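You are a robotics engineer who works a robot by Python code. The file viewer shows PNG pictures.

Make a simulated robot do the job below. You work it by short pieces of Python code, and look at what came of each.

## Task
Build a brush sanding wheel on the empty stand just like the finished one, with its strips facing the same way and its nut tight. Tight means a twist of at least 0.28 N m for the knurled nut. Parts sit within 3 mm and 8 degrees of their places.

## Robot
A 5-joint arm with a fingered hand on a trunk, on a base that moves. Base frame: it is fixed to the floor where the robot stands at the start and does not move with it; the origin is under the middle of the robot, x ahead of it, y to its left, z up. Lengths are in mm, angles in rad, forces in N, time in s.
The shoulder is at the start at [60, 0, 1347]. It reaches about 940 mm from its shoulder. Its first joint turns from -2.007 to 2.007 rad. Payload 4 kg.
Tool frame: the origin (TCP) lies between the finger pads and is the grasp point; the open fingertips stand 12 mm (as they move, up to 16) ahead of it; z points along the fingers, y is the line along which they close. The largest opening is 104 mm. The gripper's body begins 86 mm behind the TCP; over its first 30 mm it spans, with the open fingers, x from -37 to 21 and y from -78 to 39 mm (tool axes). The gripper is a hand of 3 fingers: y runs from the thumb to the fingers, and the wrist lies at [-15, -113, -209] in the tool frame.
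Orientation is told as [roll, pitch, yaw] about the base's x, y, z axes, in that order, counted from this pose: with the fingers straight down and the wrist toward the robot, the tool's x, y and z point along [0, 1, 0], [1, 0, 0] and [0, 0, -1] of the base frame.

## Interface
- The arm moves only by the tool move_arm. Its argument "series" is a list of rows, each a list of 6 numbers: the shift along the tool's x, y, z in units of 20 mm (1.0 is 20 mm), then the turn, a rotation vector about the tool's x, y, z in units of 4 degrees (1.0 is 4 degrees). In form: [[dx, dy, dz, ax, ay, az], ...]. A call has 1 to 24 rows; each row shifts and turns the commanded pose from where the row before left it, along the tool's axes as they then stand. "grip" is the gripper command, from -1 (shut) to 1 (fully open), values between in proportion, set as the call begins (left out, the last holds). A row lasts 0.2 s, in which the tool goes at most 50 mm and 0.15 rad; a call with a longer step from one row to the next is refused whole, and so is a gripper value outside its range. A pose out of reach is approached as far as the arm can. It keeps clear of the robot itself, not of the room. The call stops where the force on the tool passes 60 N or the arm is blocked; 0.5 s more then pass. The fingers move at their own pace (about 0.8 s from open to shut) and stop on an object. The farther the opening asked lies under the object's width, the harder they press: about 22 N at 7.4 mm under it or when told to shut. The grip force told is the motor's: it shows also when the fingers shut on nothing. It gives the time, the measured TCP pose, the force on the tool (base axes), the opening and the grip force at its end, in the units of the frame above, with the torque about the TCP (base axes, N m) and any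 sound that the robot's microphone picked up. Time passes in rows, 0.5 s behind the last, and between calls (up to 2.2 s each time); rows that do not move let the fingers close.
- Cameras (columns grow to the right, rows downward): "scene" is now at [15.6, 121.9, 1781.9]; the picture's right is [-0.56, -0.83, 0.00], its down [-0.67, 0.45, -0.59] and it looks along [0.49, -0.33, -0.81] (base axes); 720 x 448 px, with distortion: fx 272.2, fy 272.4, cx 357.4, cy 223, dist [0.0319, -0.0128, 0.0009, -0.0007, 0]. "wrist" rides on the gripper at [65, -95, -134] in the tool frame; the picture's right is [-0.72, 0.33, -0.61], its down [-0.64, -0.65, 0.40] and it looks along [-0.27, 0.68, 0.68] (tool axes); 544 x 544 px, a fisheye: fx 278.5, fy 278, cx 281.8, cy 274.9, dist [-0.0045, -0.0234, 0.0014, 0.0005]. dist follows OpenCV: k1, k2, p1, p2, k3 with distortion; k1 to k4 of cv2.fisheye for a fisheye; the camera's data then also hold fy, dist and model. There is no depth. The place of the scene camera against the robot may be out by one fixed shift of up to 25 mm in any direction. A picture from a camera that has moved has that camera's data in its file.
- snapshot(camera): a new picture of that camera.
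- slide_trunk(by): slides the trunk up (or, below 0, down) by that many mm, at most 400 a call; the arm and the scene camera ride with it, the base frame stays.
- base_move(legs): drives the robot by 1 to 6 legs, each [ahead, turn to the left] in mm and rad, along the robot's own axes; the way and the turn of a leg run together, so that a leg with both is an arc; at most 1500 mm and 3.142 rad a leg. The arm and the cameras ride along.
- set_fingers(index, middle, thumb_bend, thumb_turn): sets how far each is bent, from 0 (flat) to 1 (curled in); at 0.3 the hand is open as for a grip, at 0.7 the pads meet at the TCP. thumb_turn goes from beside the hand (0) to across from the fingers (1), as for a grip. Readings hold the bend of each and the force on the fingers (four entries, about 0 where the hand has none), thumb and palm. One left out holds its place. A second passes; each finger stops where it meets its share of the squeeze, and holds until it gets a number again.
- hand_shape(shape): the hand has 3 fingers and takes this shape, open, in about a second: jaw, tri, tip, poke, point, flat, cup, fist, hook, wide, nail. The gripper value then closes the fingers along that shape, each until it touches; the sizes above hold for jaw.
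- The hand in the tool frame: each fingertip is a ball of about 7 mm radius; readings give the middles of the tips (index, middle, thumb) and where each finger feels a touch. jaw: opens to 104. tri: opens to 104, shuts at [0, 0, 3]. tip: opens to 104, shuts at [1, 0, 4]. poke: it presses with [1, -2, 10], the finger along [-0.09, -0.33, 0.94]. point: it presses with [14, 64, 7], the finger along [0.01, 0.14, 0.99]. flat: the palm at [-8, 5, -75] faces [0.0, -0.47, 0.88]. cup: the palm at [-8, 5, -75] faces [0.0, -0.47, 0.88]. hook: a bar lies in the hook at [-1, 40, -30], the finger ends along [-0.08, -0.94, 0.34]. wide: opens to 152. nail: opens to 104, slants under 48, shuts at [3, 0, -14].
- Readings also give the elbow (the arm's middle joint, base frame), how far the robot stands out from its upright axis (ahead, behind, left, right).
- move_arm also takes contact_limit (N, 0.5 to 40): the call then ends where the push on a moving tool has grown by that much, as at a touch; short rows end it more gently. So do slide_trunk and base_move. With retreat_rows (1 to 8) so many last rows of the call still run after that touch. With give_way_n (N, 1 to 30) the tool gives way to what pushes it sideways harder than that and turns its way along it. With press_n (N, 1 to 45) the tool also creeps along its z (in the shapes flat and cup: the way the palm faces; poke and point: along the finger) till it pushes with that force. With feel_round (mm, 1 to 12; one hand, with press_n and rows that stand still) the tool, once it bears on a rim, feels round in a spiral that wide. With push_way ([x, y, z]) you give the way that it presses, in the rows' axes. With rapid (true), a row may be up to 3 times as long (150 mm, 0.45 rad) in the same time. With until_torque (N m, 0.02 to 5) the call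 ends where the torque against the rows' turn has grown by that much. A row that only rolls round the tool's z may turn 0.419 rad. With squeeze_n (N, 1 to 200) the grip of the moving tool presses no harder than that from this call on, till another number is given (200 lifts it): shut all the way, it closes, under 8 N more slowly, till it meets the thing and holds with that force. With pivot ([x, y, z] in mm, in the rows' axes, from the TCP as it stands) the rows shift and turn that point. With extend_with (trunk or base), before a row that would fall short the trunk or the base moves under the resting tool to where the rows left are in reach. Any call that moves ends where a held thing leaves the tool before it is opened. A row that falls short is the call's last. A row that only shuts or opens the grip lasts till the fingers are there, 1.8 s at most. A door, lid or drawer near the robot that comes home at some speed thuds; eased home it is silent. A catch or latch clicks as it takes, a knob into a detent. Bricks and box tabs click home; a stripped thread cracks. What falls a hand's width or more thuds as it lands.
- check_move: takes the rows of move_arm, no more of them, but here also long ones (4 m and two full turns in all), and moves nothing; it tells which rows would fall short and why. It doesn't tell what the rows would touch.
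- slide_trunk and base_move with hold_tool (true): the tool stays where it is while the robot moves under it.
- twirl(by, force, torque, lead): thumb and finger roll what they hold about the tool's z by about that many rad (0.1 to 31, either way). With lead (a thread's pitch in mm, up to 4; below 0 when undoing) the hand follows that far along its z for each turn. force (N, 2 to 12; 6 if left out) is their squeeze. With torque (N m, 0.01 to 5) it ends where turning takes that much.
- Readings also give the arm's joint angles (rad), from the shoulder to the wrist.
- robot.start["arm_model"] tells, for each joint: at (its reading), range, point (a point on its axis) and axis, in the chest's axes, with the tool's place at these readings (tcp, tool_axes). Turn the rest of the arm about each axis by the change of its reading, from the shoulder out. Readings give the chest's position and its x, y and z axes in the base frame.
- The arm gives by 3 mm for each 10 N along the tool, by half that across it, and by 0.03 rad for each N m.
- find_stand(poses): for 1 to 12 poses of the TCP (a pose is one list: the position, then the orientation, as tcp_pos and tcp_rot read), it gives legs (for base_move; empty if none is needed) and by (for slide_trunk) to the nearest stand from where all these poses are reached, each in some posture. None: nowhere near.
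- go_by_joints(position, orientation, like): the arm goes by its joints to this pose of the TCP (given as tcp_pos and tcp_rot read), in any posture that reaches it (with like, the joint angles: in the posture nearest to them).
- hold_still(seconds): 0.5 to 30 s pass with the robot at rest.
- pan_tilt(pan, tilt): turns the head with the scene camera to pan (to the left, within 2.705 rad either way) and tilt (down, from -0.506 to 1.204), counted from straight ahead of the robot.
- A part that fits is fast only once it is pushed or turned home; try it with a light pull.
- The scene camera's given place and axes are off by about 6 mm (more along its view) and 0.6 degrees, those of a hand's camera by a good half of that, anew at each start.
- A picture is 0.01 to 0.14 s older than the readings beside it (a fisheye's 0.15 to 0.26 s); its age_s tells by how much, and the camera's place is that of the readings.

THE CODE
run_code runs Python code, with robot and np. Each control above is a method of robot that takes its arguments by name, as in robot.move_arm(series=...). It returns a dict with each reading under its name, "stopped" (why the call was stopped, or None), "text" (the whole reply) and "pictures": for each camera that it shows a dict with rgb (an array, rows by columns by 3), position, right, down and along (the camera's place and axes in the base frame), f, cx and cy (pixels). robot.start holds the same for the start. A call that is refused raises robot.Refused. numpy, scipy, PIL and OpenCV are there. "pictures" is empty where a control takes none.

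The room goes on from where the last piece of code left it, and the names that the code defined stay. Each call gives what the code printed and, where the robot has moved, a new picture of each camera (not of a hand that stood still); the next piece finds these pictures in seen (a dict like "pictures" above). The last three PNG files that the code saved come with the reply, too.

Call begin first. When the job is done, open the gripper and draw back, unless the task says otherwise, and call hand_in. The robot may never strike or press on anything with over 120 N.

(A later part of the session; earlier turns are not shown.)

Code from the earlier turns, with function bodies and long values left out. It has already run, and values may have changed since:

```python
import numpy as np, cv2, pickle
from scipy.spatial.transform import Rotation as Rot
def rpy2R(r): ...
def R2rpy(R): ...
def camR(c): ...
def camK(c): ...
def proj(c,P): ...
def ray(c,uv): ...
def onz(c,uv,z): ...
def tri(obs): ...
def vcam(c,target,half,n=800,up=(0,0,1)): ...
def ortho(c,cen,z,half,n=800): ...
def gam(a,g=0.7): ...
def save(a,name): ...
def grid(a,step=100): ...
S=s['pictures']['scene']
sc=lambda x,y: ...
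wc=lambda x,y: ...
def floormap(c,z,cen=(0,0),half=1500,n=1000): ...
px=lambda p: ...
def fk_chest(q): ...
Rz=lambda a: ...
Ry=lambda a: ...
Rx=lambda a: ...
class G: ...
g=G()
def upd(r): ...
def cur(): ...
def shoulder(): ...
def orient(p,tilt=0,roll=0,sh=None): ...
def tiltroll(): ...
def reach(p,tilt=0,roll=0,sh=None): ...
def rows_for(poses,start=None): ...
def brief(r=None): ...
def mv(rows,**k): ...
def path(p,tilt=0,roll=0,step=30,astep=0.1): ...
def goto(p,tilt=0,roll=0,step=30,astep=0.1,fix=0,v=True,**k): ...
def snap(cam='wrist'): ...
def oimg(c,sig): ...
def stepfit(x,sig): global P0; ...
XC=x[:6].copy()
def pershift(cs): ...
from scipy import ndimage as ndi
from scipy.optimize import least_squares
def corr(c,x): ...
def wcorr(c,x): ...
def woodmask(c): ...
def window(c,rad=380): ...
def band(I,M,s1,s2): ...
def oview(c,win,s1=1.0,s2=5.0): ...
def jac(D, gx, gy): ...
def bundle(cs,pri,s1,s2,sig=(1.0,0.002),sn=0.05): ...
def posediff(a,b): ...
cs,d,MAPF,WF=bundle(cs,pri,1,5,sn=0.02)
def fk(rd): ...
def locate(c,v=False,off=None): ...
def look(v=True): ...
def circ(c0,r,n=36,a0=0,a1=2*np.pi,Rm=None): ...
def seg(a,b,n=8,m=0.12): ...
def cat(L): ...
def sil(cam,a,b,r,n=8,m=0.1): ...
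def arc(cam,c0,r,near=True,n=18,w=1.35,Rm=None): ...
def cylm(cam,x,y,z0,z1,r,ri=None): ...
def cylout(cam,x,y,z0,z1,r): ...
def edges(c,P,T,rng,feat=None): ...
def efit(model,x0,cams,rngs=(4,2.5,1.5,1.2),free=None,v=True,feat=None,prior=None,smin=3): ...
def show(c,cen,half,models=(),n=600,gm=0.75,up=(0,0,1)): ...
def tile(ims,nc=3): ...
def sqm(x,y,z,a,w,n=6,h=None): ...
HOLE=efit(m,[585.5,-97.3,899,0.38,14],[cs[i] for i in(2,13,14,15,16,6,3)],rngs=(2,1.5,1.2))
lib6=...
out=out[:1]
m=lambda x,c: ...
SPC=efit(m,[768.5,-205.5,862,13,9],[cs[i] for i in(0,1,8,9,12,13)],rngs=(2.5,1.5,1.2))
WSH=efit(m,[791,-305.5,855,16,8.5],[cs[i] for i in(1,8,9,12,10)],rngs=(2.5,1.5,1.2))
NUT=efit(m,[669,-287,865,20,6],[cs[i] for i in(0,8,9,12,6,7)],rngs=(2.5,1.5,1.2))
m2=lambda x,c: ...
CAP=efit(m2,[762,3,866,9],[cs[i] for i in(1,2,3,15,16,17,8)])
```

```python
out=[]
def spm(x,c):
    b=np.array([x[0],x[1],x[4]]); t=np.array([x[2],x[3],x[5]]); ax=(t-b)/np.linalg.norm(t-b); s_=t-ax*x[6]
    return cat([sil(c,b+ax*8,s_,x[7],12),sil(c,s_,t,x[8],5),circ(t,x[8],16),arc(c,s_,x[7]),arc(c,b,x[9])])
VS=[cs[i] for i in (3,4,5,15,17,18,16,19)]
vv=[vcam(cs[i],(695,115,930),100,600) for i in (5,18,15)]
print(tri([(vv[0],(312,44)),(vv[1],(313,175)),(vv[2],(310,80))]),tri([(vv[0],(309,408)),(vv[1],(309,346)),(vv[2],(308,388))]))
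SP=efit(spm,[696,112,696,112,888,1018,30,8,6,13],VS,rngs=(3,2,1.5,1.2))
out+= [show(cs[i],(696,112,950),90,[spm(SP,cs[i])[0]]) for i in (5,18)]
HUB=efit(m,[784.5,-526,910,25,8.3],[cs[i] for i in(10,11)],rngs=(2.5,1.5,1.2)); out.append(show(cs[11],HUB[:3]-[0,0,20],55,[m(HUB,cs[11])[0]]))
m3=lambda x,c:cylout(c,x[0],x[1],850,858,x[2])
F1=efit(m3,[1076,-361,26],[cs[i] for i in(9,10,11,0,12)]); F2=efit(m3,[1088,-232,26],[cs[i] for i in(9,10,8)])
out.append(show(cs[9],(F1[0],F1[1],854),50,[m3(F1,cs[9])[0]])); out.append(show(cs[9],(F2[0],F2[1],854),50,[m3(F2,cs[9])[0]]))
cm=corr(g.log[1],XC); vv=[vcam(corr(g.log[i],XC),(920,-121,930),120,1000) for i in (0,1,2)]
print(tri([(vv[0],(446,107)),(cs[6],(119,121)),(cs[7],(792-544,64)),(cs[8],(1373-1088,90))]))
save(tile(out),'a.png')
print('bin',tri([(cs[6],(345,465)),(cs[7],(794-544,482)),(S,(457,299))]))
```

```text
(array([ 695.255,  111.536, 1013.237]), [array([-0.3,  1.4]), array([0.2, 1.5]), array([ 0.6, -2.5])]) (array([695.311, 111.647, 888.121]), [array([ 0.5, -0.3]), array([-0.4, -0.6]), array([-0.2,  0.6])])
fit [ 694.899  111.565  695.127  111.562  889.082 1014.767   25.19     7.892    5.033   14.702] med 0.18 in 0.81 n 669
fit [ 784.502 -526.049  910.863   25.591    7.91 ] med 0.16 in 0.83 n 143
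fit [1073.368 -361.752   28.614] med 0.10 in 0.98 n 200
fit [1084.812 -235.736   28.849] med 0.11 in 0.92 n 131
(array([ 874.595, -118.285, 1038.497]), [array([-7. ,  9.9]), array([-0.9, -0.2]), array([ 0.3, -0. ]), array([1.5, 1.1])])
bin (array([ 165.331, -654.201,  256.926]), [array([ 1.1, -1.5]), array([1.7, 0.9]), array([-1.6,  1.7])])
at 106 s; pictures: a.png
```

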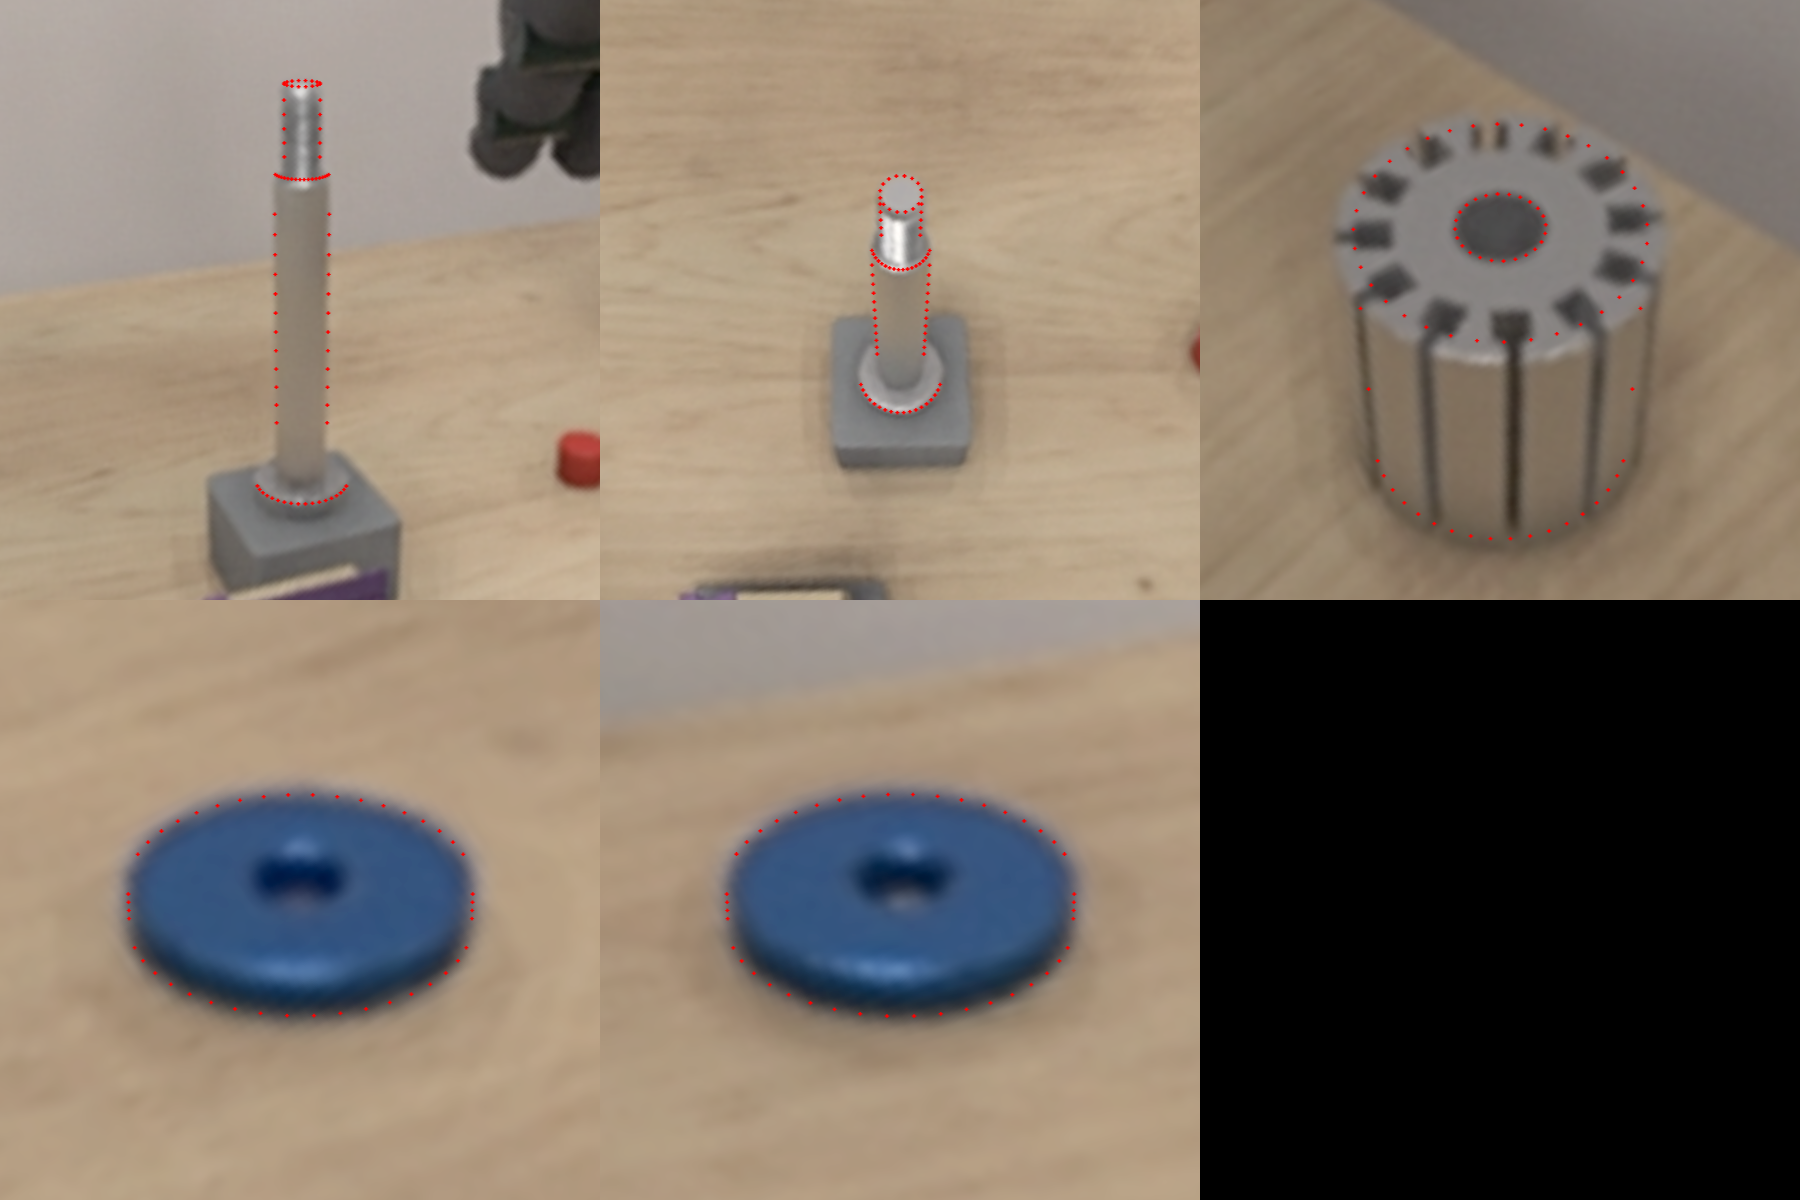

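```python
TH=0.39
def uv_(p): return np.array([p[0]*np.cos(TH)+p[1]*np.sin(TH),-p[0]*np.sin(TH)+p[1]*np.cos(TH)])
def xy_(u,v): return np.array([u*np.cos(TH)-v*np.sin(TH),u*np.sin(TH)+v*np.cos(TH)])
for F in (F1,F2):
  for t in (0,0.2,0.4):
    p=np.array([F[0],F[1],858]); R=orient(p,t,0,np.r_[xy_(140,-280),0])
    r=robot.find_stand(poses=[list(p)+list(R2rpy(R))]); print(t,r['text'])
goto((440,0,1040),0.0,v=False)
goto((380,-100,1000),-0.5)
c=snap(); c1=corr(c,XC)
goto((330,-300,1000),-0.5)
c=snap(); c2=corr(c,XC)
save(tile([grid(gam(vcam(c,(200,-150,200),650,900,up=(1,0,0))['rgb'])) for c in (c1,c2)],2),'a.png')
```

```text
0 legs: None
by: None
0.2 legs: None
by: None
0.4 legs: None
by: None
0 legs: None
by: None
0.2 legs: None
by: None
0.4 legs: None
by: None
t 113.1 p [380.4, -98.7, 997.6] rot [0.001, 0.495, -0.351] F [0.0, -0.2, -0.3] M [-0.02, 0.02, -0.03] w 97.8 gf 0.1 ff [0.0, 0.0, 0.0, 0.1, 0.0, 0.1] stop: None joints allow a turn about the tool's z of: [0.0, 0.0]
t 116.0 p [329.8, -303.6, 1001.0] rot [-0.002, 0.505, -0.866] F [-0.8, -0.4, 0.6] M [-0.01, 0.01, -0.04] w 97.8 gf 0.0 ff [0.0, 0.0, 0.1, 0.0, 0.0, 0.1] stop: None joints allow a turn about the tool's z of: [0.0, 0.0]
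at 117 s; pictures: scene, wrist, a.png
```

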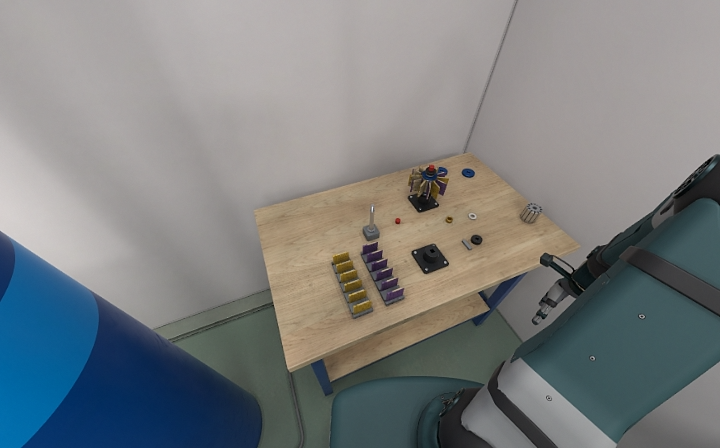

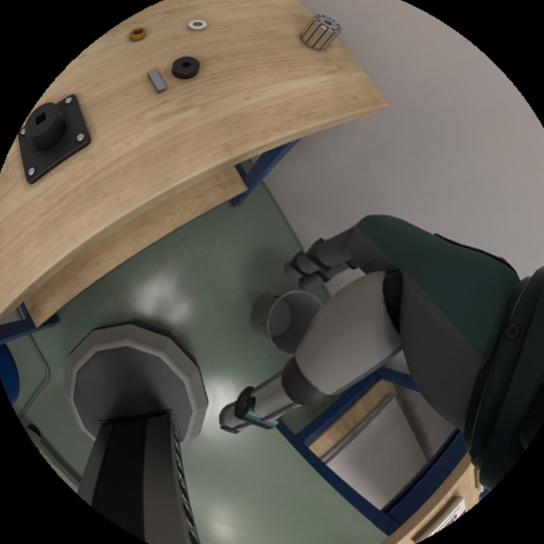

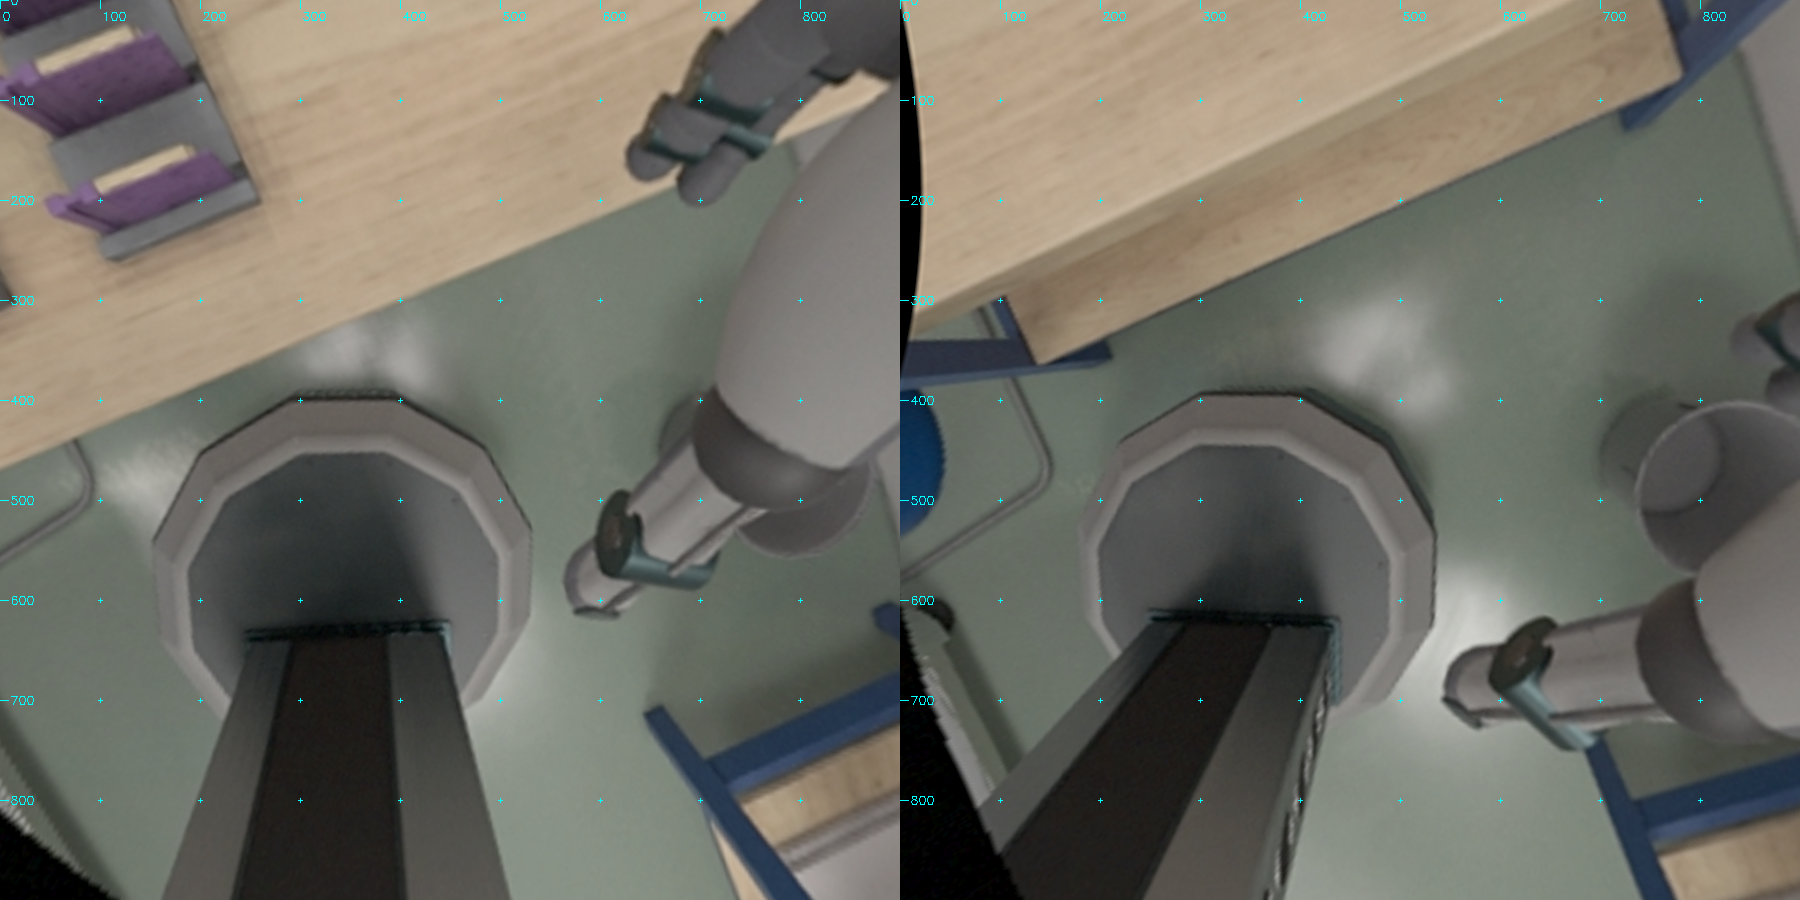

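```python
v1,v2=[vcam(c,(200,-150,200),650,900,up=(1,0,0)) for c in (c1,c2)]
for a,b in [((296,398),(301,393)),((400,398),(408,393)),((485,447),(491,443)),((531,527),(535,524)),((153,542),(181,532)),((202,454),(222,445)),((530,618),(535,620))]:
    P,e=tri([(v1,a),(v2,b)]); print(P,np.hypot(P[0]-1.3,P[1]+2),e)
for z in (150,200,250,300):
    print(z,uv_(onz(v2,(138,363),z)),uv_(onz(v2,(782,76),z)))
print('feet',uv_(onz(v2,(212,358),0)),uv_(onz(v2,(724,130),0)))
Sc=seen['scene']
print(tri([(v2,(138,363)),(Sc,(331,380))]),tri([(v2,(782,76)),(Sc,(491,309))]))
print('bin top',[uv_(onz(v2,p,257)) for p in [(737,495),(830,403),(800,575)]],'bottom',[uv_(onz(v2,p,0)) for p in [(701,455),(760,393),(745,518)]])
print('top edge',uv_(onz(c2,(388,104),850)),uv_(onz(Sc,(289,373),850)))
print('bench leg',uv_(onz(v1,(650,712),0)))
```

```text
[280.756  63.48  214.327] 287.02454146832 [array([ 0. , -0.7]), array([-0.1,  0.7])]
[274.464 -81.501 153.286] 284.4982261598041 [array([ 0.2, -2.2]), array([-0.2,  2.2])]
[ 201.643 -207.263  167.669] 286.8280583441142 [array([ 0.3, -2.9]), array([-0.4,  2.9])]
[  85.61  -273.399  197.121] 284.1930406918783 [array([ 0.4, -4.3]), array([-0.7,  4.4])]
[ 62.691 279.646 171.736] 288.2586432851633 [array([-0.1,  4.4]), array([ 0.4, -4. ])]
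[199.116 199.494 183.909] 282.36701189017174 [array([-0. ,  0.1]), array([ 0. , -0.1])]
[ -65.486 -277.025  188.076] 283.0180562582982 [array([ 0.1, -3.4]), array([-0.5,  3.5])]
150 [427.065 195.803] [ 426.647 -811.455]
200 [418.091 168.076] [ 417.694 -789.603]
250 [409.118 140.349] [ 408.741 -767.75 ]
300 [400.144 112.622] [ 399.788 -745.898]
feet [410.061 147.53 ] [ 414.668 -773.938]
(array([330.443, 292.303, 244.433]), [array([-2.8, -4. ]), array([0.6, 1.5])]) (array([ 657.584, -539.425,  292.422]), [array([-0.8, -1.6]), array([0.3, 0.3])])
bin top [array([ -59.284, -554.906]), array([  13.923, -699.327]), array([-191.982, -595.803])] bottom [array([ -58.801, -575.246]), array([   5.055, -696.347]), array([-187.991, -607.448])]
top edge [ 349.879 -865.165] [349.051 246.327]
bench leg [-556.548 -385.874]
at 117 s; pictures: none, as the robot has not moved
```

```python
goto((400,-300,1080),-0.5,v=False)
print(robot.check_move(series=rows_for(path((400,-300,1080),-1.6,0)))['text'])
goto((400,-300,1080),-1.6); c3=corr(snap(),XC)
print(g.r['joint angles'],g.r['chest position'])
goto((490,-60,1100),-1.6); c4=corr(snap(),XC)
v3,v4=[vcam(c,(60,0,1050),450,900) for c in (c3,c4)]
save(tile([grid(gam(v['rgb'])) for v in (v3,v4)],2),'a.png')
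```

```text
every row is in reach
fingertips at the last pose, as now bent (base frame): [[400.0, -295.0, 1023.0], [387.0, -306.0, 1023.0], [400.0, -303.0, 1141.0]]
t 124.2 p [398.7, -302.0, 1081.0] rot [-2.889, 1.567, 2.632] F [0.3, 0.5, -0.9] M [-0.02, -0.02, 0.03] w 97.8 gf 0.0 ff [0.0, 0.1, 0.0, 0.0, 0.0, 0.1] stop: None joints allow a turn about the tool's z of: [0.0, 0.0]
[0.759, 1.223, 0.0, 0.834, 0.0, 2.011, 0.0] [0.3, -0.8, 1246.9]
t 127.5 p [490.8, -58.6, 1100.9] rot [2.995, 1.545, 2.829] F [0.3, 0.0, 0.1] M [-0.02, -0.01, -0.03] w 97.8 gf 0.0 ff [0.0, 0.0, 0.1, 0.0, 0.0, 0.0] stop: None joints allow a turn about the tool's z of: [0.0, 0.0]
at 128 s; pictures: scene, wrist, a.png
```

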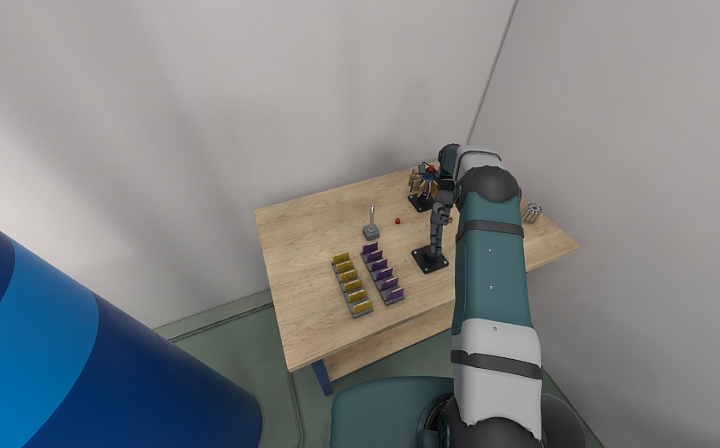

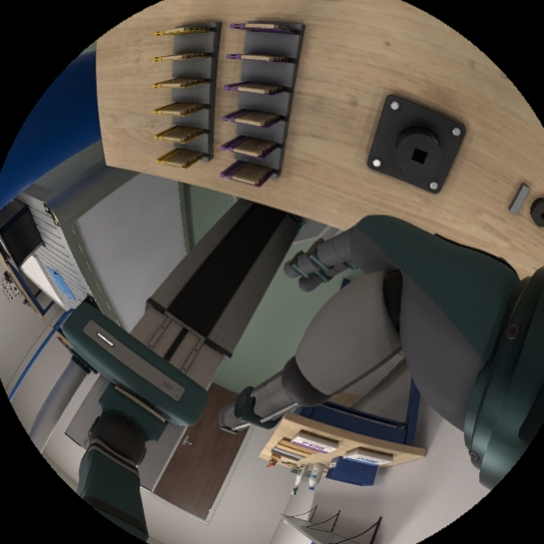

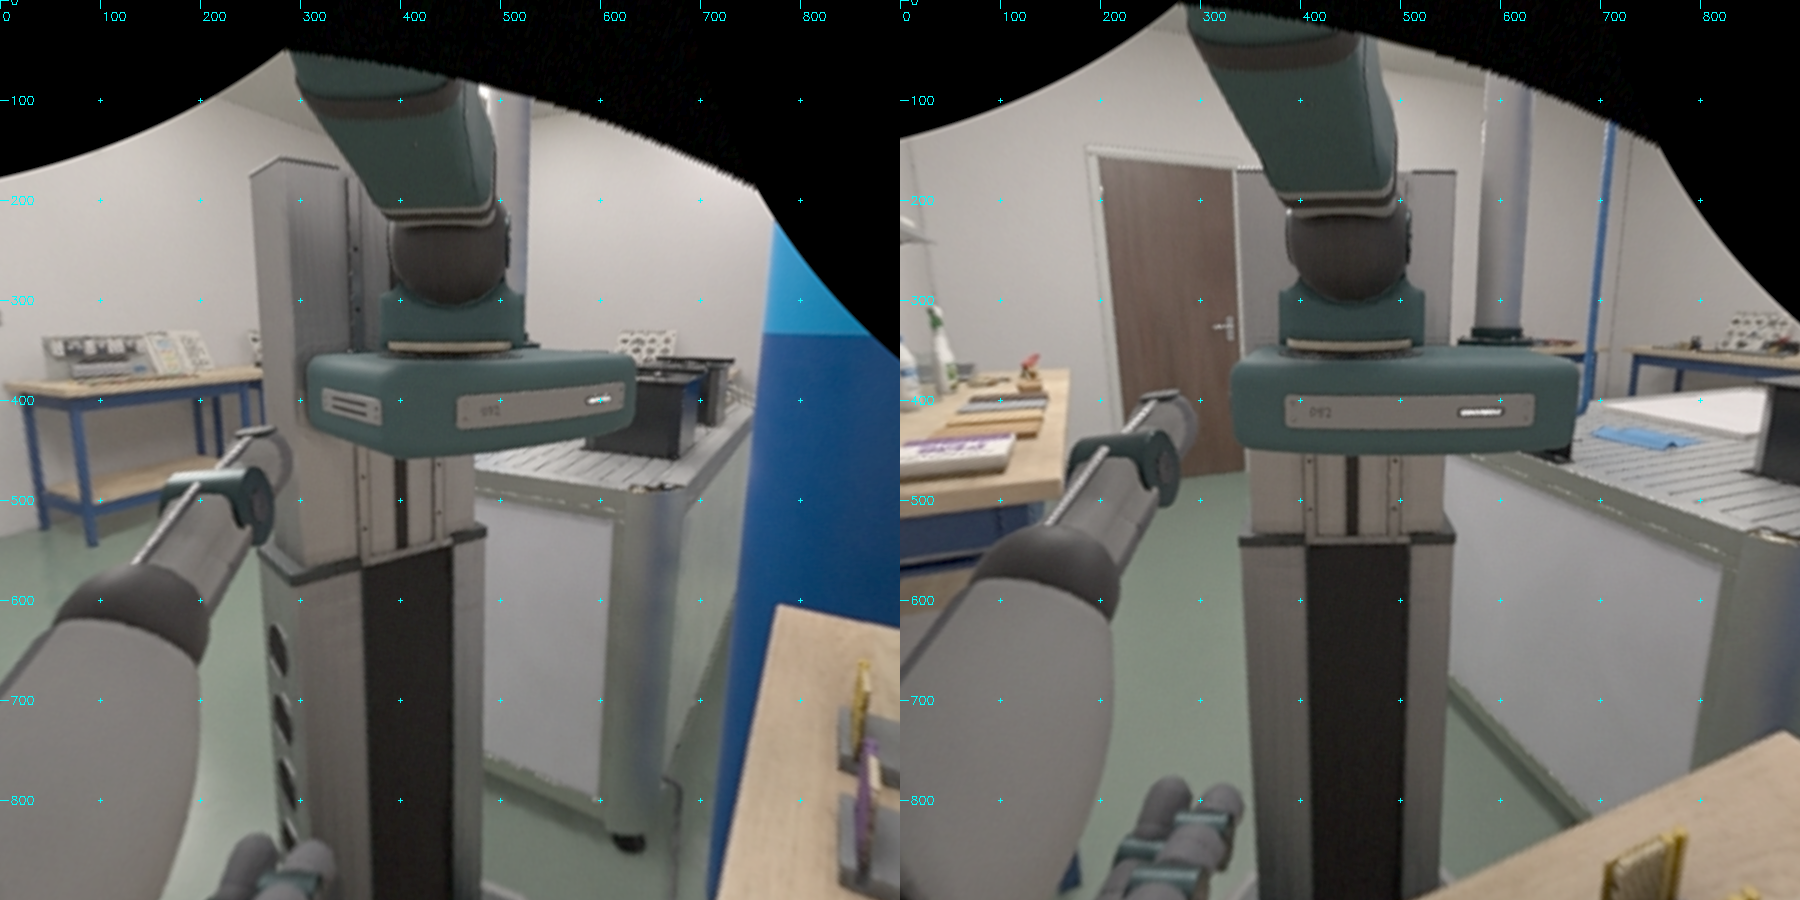

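```python
goto((520,-60,1100),0.0)
lib7=r'''
def sync():
    t,ro=tiltroll(); g.cmd=[cur()[0],t,ro]
def cpath(p,tilt,roll,step,astep,frm=None):
    p0,t0,r0=g.cmd if frm is None else frm; p=np.array(p,float); Ra=orient(p0,t0,r0)
    ang=np.linalg.norm(Rot.from_matrix(Ra.T@orient(p,tilt,roll)).as_rotvec())
    n=int(max(1,np.ceil(max(np.linalg.norm(p-p0)/step,max(ang,abs(roll-r0),abs(tilt-t0))/astep)-1e-6)))
    st=[[p0+(p-p0)*i/n,t0+(tilt-t0)*i/n,r0+(roll-r0)*i/n] for i in range(1,n+1)]
    return rows_for([(s_[0],orient(*s_)) for s_ in st],(p0,Ra)),st
def go(p=None,tilt=None,roll=None,step=25,astep=0.08,v=True,still=0,**k):
    p=g.cmd[0] if p is None else p; tilt=g.cmd[1] if tilt is None else tilt; roll=g.cmd[2] if roll is None else roll
    assert reach(p,tilt,roll)[0]<697, ('reach',reach(p,tilt,roll))
    rows,st=cpath(p,tilt,roll,step,astep); rows+=[[0.]*6]*still; st+=[st[-1]]*still
    for i in range(0,len(rows),24):
        before=cur()[0]; r=mv(rows[i:i+24],**k)
        if r['stopped']:
            g.cmd=[g.cmd[0]+cur()[0]-before,g.cmd[1],g.cmd[2]]; break
        g.cmd=list(st[min(i+23,len(st)-1)])
    if v or r['stopped']: brief(r)
    return r
def rel(d,dt=0,dr=0,**k): return go(g.cmd[0]+np.array(d,float),g.cmd[1]+dt,g.cmd[2]+dr,**k)
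def brief(r=None):
    r=g.r if r is None else r
    print('t',r['time_s'],'p',r['tcp_pos'],'F',r['contact_force'],'M',r['moment'],'w',r['gripper_width'],'gf',r['gripper_force'],'ff',r['finger forces'],'stop:',r['stopped'],*[f'{k}: {v}' for k,v in r.items() if k not in robot.start and k not in('text','pictures',"joints allow a turn about the tool's z of")])
def oerr(R):
    return Rot.from_matrix(R@orient(*g.cmd).T).as_rotvec()*1000
'''
exec(lib7); open('lib7.py','w').write(lib7)
p=np.array([560,-100,1040.]); 
r=upd(robot.go_by_joints(position=list(p),orientation=list(R2rpy(orient(p))))); brief(); g.cmd=[p,0,0]
def rep():
    c=look(False); print(g.cmd[0],'vis-cmd',(c['vt'][0]-g.cmd[0]).round(2),oerr(c['vt'][1]).round(1),'read-cmd',(cur()[0]-g.cmd[0]).round(1),'fk-cmd',(fk(g.r)[0]-g.cmd[0]).round(1),round(c['ncc'],2))
rep()
for d in [(0,1,0),(0,1,0),(0,-1,0),(0,-1,0),(1,0,0),(1,0,0),(-1,0,0),(-1,0,0),(0,0,-20),(0,0,-20),(0,0,20),(0,40,0),(0,-40,0),(40,0,0),(-40,0,0)]:
    rel(d,v=False); rep()
```

```text
t 134.2 p [519.6, -60.3, 1097.8] rot [-0.001, -0.001, -0.161] F [0.7, 0.6, -0.2] M [0.0, 0.0, 0.01] w 97.8 gf 0.1 ff [0.1, 0.1, 0.0, 0.1, 0.0, 0.1] stop: None joints allow a turn about the tool's z of: [0.0, 0.0]
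t 135.7 p [560.2, -99.3, 1039.9] F [-0.1, 0.1, -0.2] M [0.01, 0.0, 0.01] w 97.8 gf 0.1 ff [0.1, 0.1, 0.0, 0.0, 0.0, 0.0] stop: None
[ 560. -100. 1040.] vis-cmd [-0.32  0.23 -0.79] [-1.5  1.3  4.2] read-cmd [ 0.1  0.4 -0.2] fk-cmd [-1.1  0.4 -1.3] 0.99
[ 560.  -99. 1040.] vis-cmd [-0.32  0.34  0.09] [-0.5  0.9  2.9] read-cmd [0.4 0.4 0. ] fk-cmd [-0.6  1.4 -0.5] 0.99
[ 560.  -98. 1040.] vis-cmd [-0.23  0.37  0.02] [0.6 0.8 1.8] read-cmd [-0.5 -0.6 -0.1] fk-cmd [-1.   1.1 -0.8] 0.99
[ 560.  -99. 1040.] vis-cmd [-0.16  0.45 -0.01] [-0.4  1.1  3. ] read-cmd [-0.4  0.8  0.8] fk-cmd [-0.6  1.4 -0.5] 0.99
[ 560. -100. 1040.] vis-cmd [-0.14  0.49 -0.09] [-1.1  1.1  4.4] read-cmd [0.  1.  0.3] fk-cmd [-1.2  1.5 -1.5] 0.99
[ 561. -100. 1040.] vis-cmd [-0.07  0.61 -0.18] [-0.9  0.9  4.2] read-cmd [0.6 1.  0. ] fk-cmd [-0.6  1.2 -0.8] 0.99
[ 562. -100. 1040.] vis-cmd [-0.01  0.66 -0.27] [-0.5  0.9  4. ] read-cmd [ 0.2  0.6 -0.5] fk-cmd [-1.   1.  -1.1] 0.99
[ 561. -100. 1040.] vis-cmd [ 0.01  0.77 -1.32] [-0.8  1.   4.2] read-cmd [0.4 0.8 0.1] fk-cmd [-0.9  1.2 -2.5] 0.99
[ 560. -100. 1040.] vis-cmd [-0.28  0.48 -1.01] [-1.2  1.2  4.3] read-cmd [ 0.   0.  -0.6] fk-cmd [-0.9  1.5 -1.8] 0.99
[ 560. -100. 1020.] vis-cmd [-0.42  0.74 -1.12] [-1.   1.3  4.4] read-cmd [ 0.2  1.1 -0.7] fk-cmd [-1.4  1.6 -2. ] 0.99
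[ 560. -100. 1000.] vis-cmd [-0.51  0.96 -0.31] [-1.1  1.3  4.4] read-cmd [-0.8  1.7  0.2] fk-cmd [-1.2  1.5 -0.4] 0.99
[ 560. -100. 1020.] vis-cmd [-0.47  1.16 -0.42] [-0.6  1.2  4.6] read-cmd [-1.1  1.2  0.2] fk-cmd [-1.3  1.5 -1.3] 0.99
[ 560.  -60. 1020.] vis-cmd [-2.46  0.56 -1.21] [ 1.2  1.1 -0.2] read-cmd [-1.6  0.  -1.4] fk-cmd [-2.8  0.5 -1.7] 0.98
[ 560. -100. 1020.] vis-cmd [-0.92  0.14 -1.33] [-1.9  1.8  4.3] read-cmd [-1.2  1.  -0.9] fk-cmd [-1.6  0.5 -2. ] 0.99
[ 600. -100. 1020.] vis-cmd [-0.79  0.13 -1.5 ] [ 1.4  0.1 -1.2] read-cmd [-0.4 -0.6 -1.5] fk-cmd [-1.7  0.5 -2.1] 0.99
[ 560. -100. 1020.] vis-cmd [-0.63  0.27 -0.84] [-0.1 -1.7  1.1] read-cmd [ 0.  -0.4  0.3] fk-cmd [-1.   0.5 -1. ] 0.99
at 194 s; pictures: scene, wrist
```

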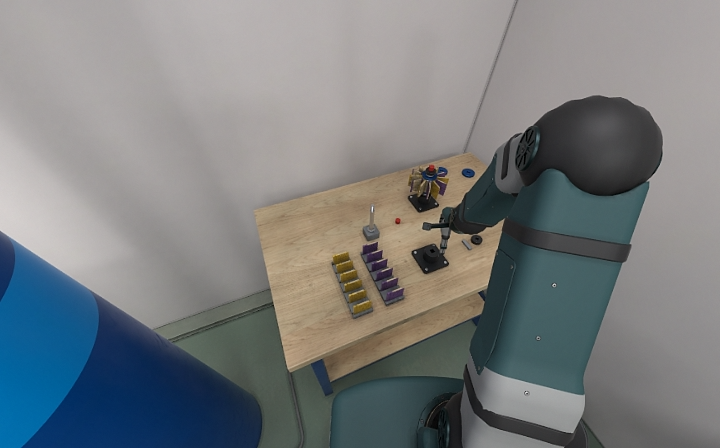

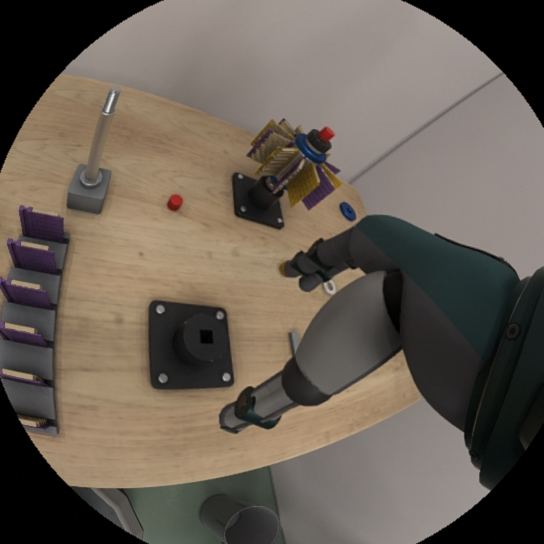

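```python
out=[]
def tipsP(c,rd=None):
    rd=c['rd'] if rd is None else rd; p,R=c['vt']; return np.array([p+R@np.array(t) for t in rd['fingertips']])
def ball(c,P,r=7):
    a=P-c['position']; a/=np.linalg.norm(a); e1=np.cross(a,[0,0,1.]); e1/=np.linalg.norm(e1); e2=np.cross(a,e1)
    return circ(P,r,20,Rm=np.c_[e1,e2,a])[0]
for sh in ['jaw','tip','nail']:
    upd(robot.hand_shape(shape=sh)); print(sh,g.r['gripper_width'],g.r['bend'],g.r['fingertips'])
    for gr in [0.2,-0.2,-0.4,-0.6,-0.8,-0.95]:
        mv([[0]*6]*3,grip=gr); print(' ',gr,g.r['gripper_width'],g.r['bend'],g.r['fingertips'])
        if gr in(-0.2,-0.8):
            c=look(False); out.append(show(c,c['vt'][0]+[0,0,10],70,[ball(c,P) for P in tipsP(c)],gm=0.6))
upd(robot.hand_shape(shape='jaw')); mv([[0]*6]*3,grip=1); print(g.r['gripper_width'],g.r['bend'],g.r['fingertips'])
save(tile([out[i] for i in (0,2,4,1,3,5)]),'a.png')
```

```text
jaw 97.8 [0.3, 0.3, 0.35, 0.97] [[6.4, 56.9, 2.6], [-11.0, 58.5, 3.4], [0.1, -59.8, 0.9]]
  0.2 64.0 [0.46, 0.46, 0.44, 0.99] [[5.1, 38.2, 4.1], [-11.2, 37.9, 3.9], [0.2, -38.9, 3.3]]
  -0.2 40.6 [0.54, 0.54, 0.55, 1.0] [[5.9, 28.5, 3.4], [-10.8, 27.8, 3.7], [-0.2, -28.5, 3.0]]
  -0.4 28.7 [0.58, 0.58, 0.59, 1.0] [[6.0, 21.8, 3.9], [-10.9, 22.5, 3.8], [0.8, -23.1, 3.3]]
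  -0.6 21.8 [0.62, 0.63, 0.62, 1.0] [[6.2, 16.9, 4.7], [-10.7, 16.7, 2.9], [1.1, -18.3, 3.8]]
  -0.8 10.1 [0.66, 0.66, 0.66, 1.0] [[5.8, 11.4, 3.5], [-10.8, 11.9, 4.3], [-0.4, -13.0, 3.0]]
  -0.95 2.6 [0.69, 0.69, 0.69, 1.0] [[5.6, 7.6, 3.8], [-10.9, 8.4, 2.6], [-0.2, -8.5, 2.6]]
tip 99.2 [0.32, 0.92, 0.3, 0.97] [[0.9, 54.9, 4.4], [-8.9, -5.3, -44.7], [0.1, -58.3, 2.4]]
  0.2 63.8 [0.46, 0.93, 0.45, 1.0] [[0.1, 38.3, 4.5], [-8.7, -4.8, -47.2], [0.0, -38.9, 2.4]]
  -0.2 40.4 [0.54, 0.93, 0.55, 1.0] [[-0.3, 28.3, 4.6], [-8.7, -4.8, -47.2], [0.6, -28.7, 3.0]]
  -0.4 30.5 [0.58, 0.93, 0.59, 1.0] [[-0.7, 21.9, 4.0], [-8.7, -4.8, -47.2], [-0.6, -24.5, 2.3]]
  -0.6 19.4 [0.62, 0.93, 0.63, 1.0] [[1.0, 17.3, 3.8], [-8.7, -4.8, -47.2], [0.1, -16.6, 3.1]]
  -0.8 9.3 [0.67, 0.94, 0.66, 1.0] [[-0.2, 11.1, 3.7], [-9.5, -3.8, -47.9], [-0.3, -11.2, 1.7]]
  -0.95 3.6 [0.7, 0.95, 0.69, 1.0] [[0.5, 5.9, 2.6], [-8.7, -3.4, -49.7], [0.3, -7.3, 1.9]]
nail 95.1 [0.32, 0.93, 0.34, 0.97] [[-0.4, 55.1, 3.7], [-9.3, -4.1, -47.2], [-0.5, -57.7, 2.0]]
  0.2 63.8 [0.5, 0.93, 0.39, 1.0] [[0.7, 36.0, -2.3], [-9.3, -4.1, -47.2], [0.6, -36.7, -3.6]]
  -0.2 41.2 [0.64, 0.93, 0.42, 1.0] [[1.2, 27.7, -13.9], [-9.3, -4.1, -47.2], [0.9, -29.2, -13.8]]
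  -0.4 30.8 [0.7, 0.93, 0.5, 1.0] [[2.6, 22.8, -14.2], [-9.3, -4.1, -47.2], [1.9, -24.5, -15.5]]
  -0.6 21.2 [0.72, 0.93, 0.5, 1.0] [[3.2, 18.5, -13.7], [-9.3, -4.1, -47.2], [1.6, -18.1, -15.4]]
  -0.8 11.6 [0.74, 0.93, 0.5, 1.0] [[2.5, 13.6, -14.3], [-9.3, -4.1, -47.2], [3.0, -12.4, -14.9]]
  -0.95 2.0 [0.75, 0.93, 0.5, 1.0] [[5.3, 8.0, -13.1], [-9.3, -4.1, -47.2], [2.6, -9.3, -14.6]]
97.1 [0.3, 0.3, 0.35, 0.97] [[6.4, 58.8, 3.3], [-11.1, 58.9, 3.6], [-0.2, -59.1, 1.1]]
at 230 s; pictures: scene, wrist, a.png
```

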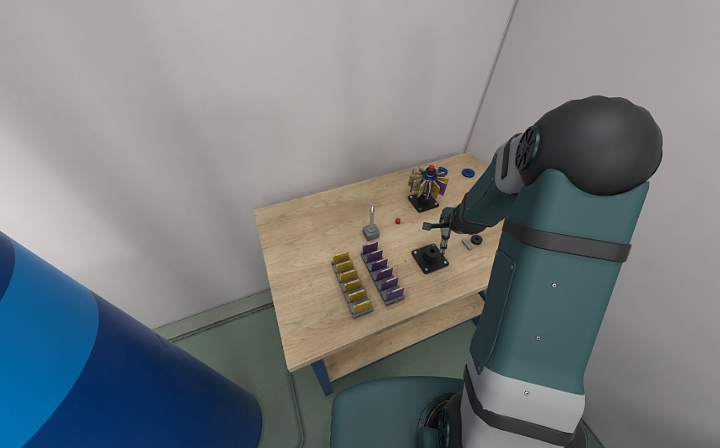

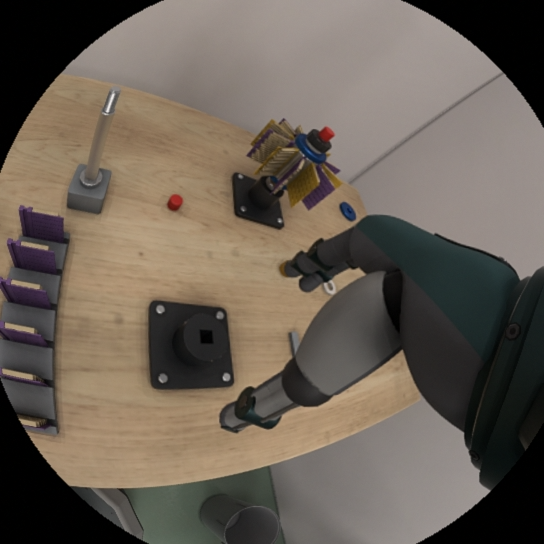

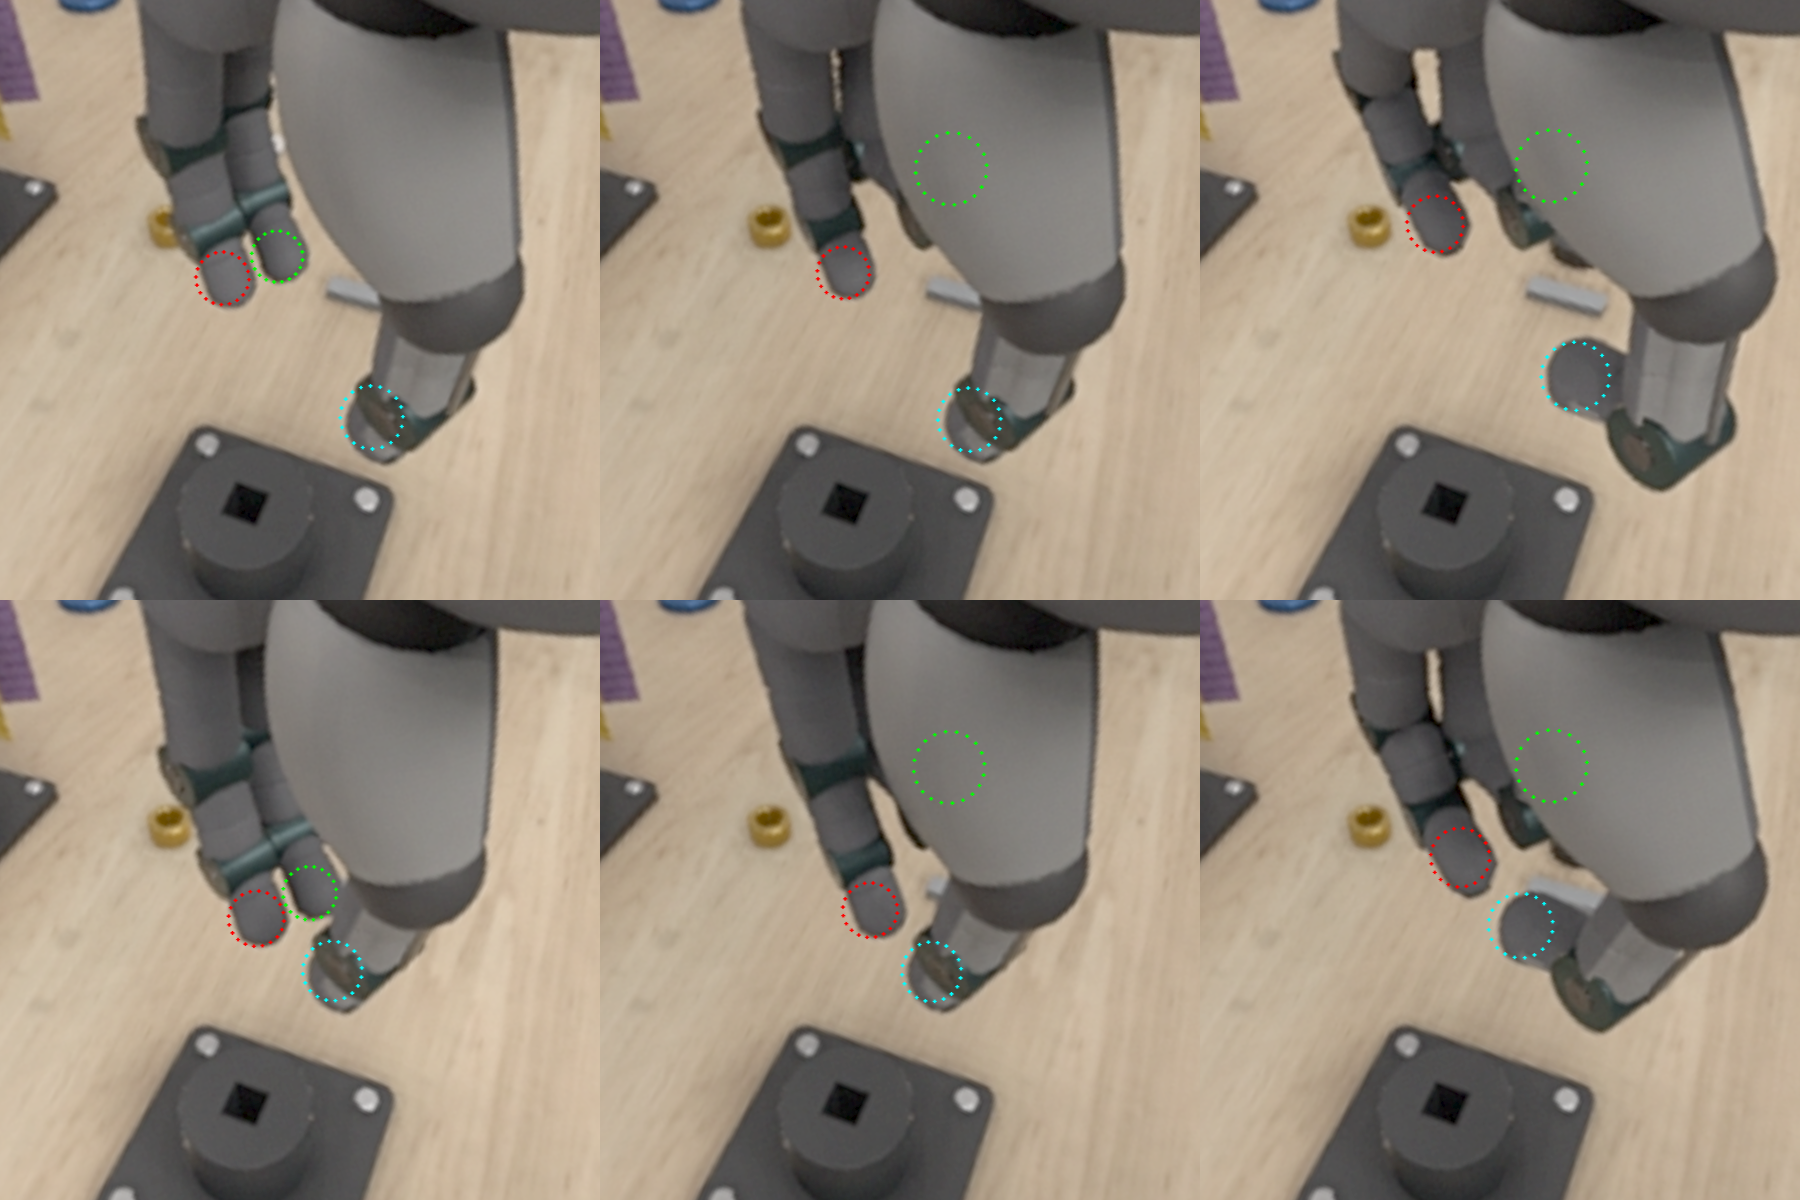

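```python
def servo(pt,tp=(0,0,0),tol=0.3,n=3,zt=0.8,v=True):
    """bring the tool point tp to the world point pt by looking"""
    for i in range(n+1):
        c=look(False); p,R=c['vt']; e=np.array(pt,float)-(p+R@np.array(tp,float))
        if v: print('  err',e.round(2),'ncc %.2f'%c['ncc'])
        if (np.hypot(*e[:2])<tol and abs(e[2])<zt) or i==n: break
        assert np.linalg.norm(e)<12 and c['ncc']>0.7
        rel(e,v=False)
    return c
rel((0,0,45),v=False,grip=-0.2)
go((693,113.5,1065),0,0)
c=servo((695.1,111.6,1055),(-2.5,1.2,0),n=1)
rel((0,0,-40),v=False,contact_limit=5); rel((0,0,-37),contact_limit=5)
c=servo((695.1,111.6,978),(-2.5,1.2,0),n=2)
save(show(c,(695,111.6,970),90,[spm(SP,c)[0]]+[ball(c,P) for P in tipsP(c)],n=900),'a.png')
```

```text
t 236.1 p [692.6, 113.0, 1066.7] F [0.0, 0.1, 0.7] M [0.04, 0.05, 0.04] w 41.7 gf 0.0 ff [0.0, 0.0, 0.1, 0.1, 0.0, 0.0] stop: None
  err [ -0.05  -2.21 -11.1 ] ncc 0.98
  err [-0.17  0.19  0.84] ncc 0.98
t 241.7 p [691.6, 111.1, 977.3] F [0.5, -0.9, -0.1] M [-0.03, -0.01, 0.0] w 41.7 gf 0.1 ff [0.1, 0.0, 0.1, 0.0, 0.0, 0.1] stop: None
  err [1.68 0.53 1.27] ncc 0.98
  err [ 0.08  0.42 -0.13] ncc 0.98
  err [-0.99 -0.69  0.02] ncc 0.98
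at 244 s; pictures: scene, wrist, a.png
```

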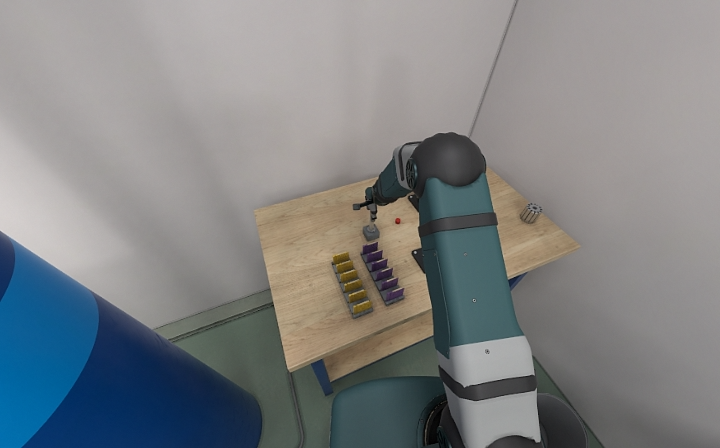

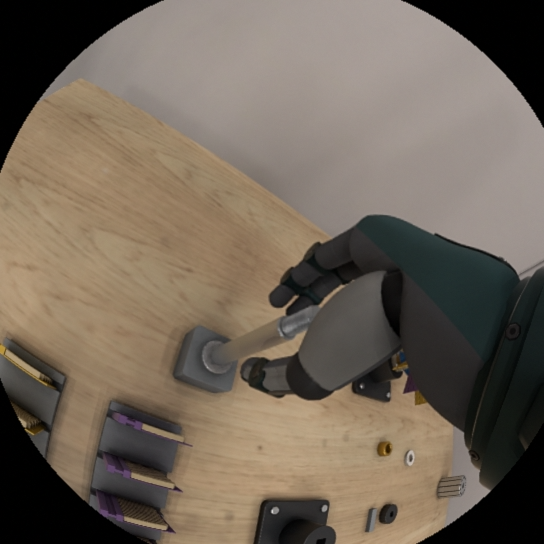

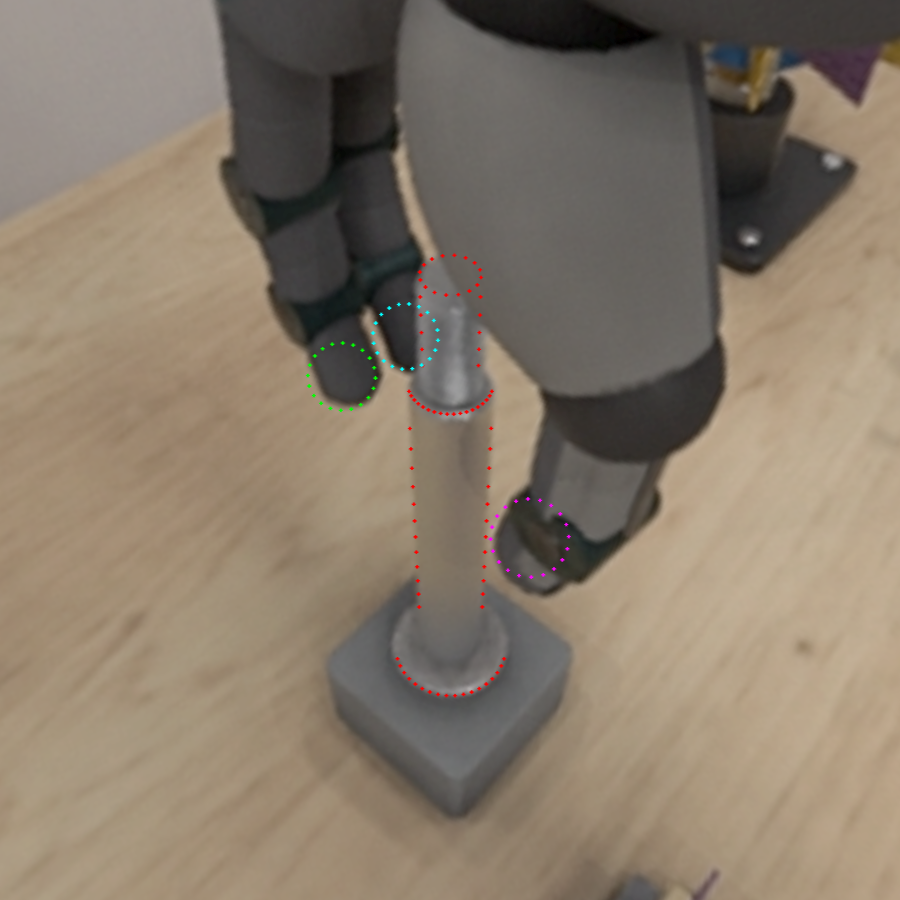

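```python
Z=[[0.]*6]
rel((-0.5,-0.4,0),v=False,grip=-0.55)
mv(Z*4,grip=-1,squeeze_n=5); brief(); print(g.r['fingertips'])
mv(Z*4,grip=-1,squeeze_n=18); brief(); print(g.r['fingertips'])
c=look()
save(show(c,(695,111.6,970),90,[spm(SP,c)[0]]+[ball(c,P) for P in tipsP(c)],n=900),'a.png')
```

```text
t 247.3 p [694.0, 112.2, 978.7] F [0.6, 1.1, 0.9] M [0.03, -0.02, 0.0] w 8.1 gf 3.6 ff [1.8, 1.9, 0.0, 0.0, 3.3, 0.0] stop: None mean force: [0.28, 0.21, 0.25] touch: [[2.2, 8.7, 4.3], [-6.8, 7.6, 3.8], [-0.5, -5.7, 2.9]]
[[5.6, 12.7, 3.9], [-10.2, 13.5, 3.3], [0.0, -12.4, 3.4]]
t 248.2 p [693.9, 112.1, 978.2] F [0.1, -0.1, 0.0] M [-0.03, 0.0, -0.01] w 8.9 gf 13.0 ff [7.3, 6.9, 0.1, 0.1, 10.5, 0.1] stop: None mean force: [0.03, 0.34, 0.19] touch: [[2.4, 7.1, 2.8], [-7.8, 9.2, 4.0], [-0.4, -5.1, 2.7]]
[[5.6, 10.6, 2.6], [-11.4, 11.9, 4.1], [-0.3, -9.2, 3.4]]
loc ncc 0.98 n 33807 d [ 0.4  2.5 -1.4  0.4  0.2  1. ] tcp [694.52 114.52 977.79] [-0.001 -0.002  0.154]
at 249 s; pictures: scene, wrist, a.png
```

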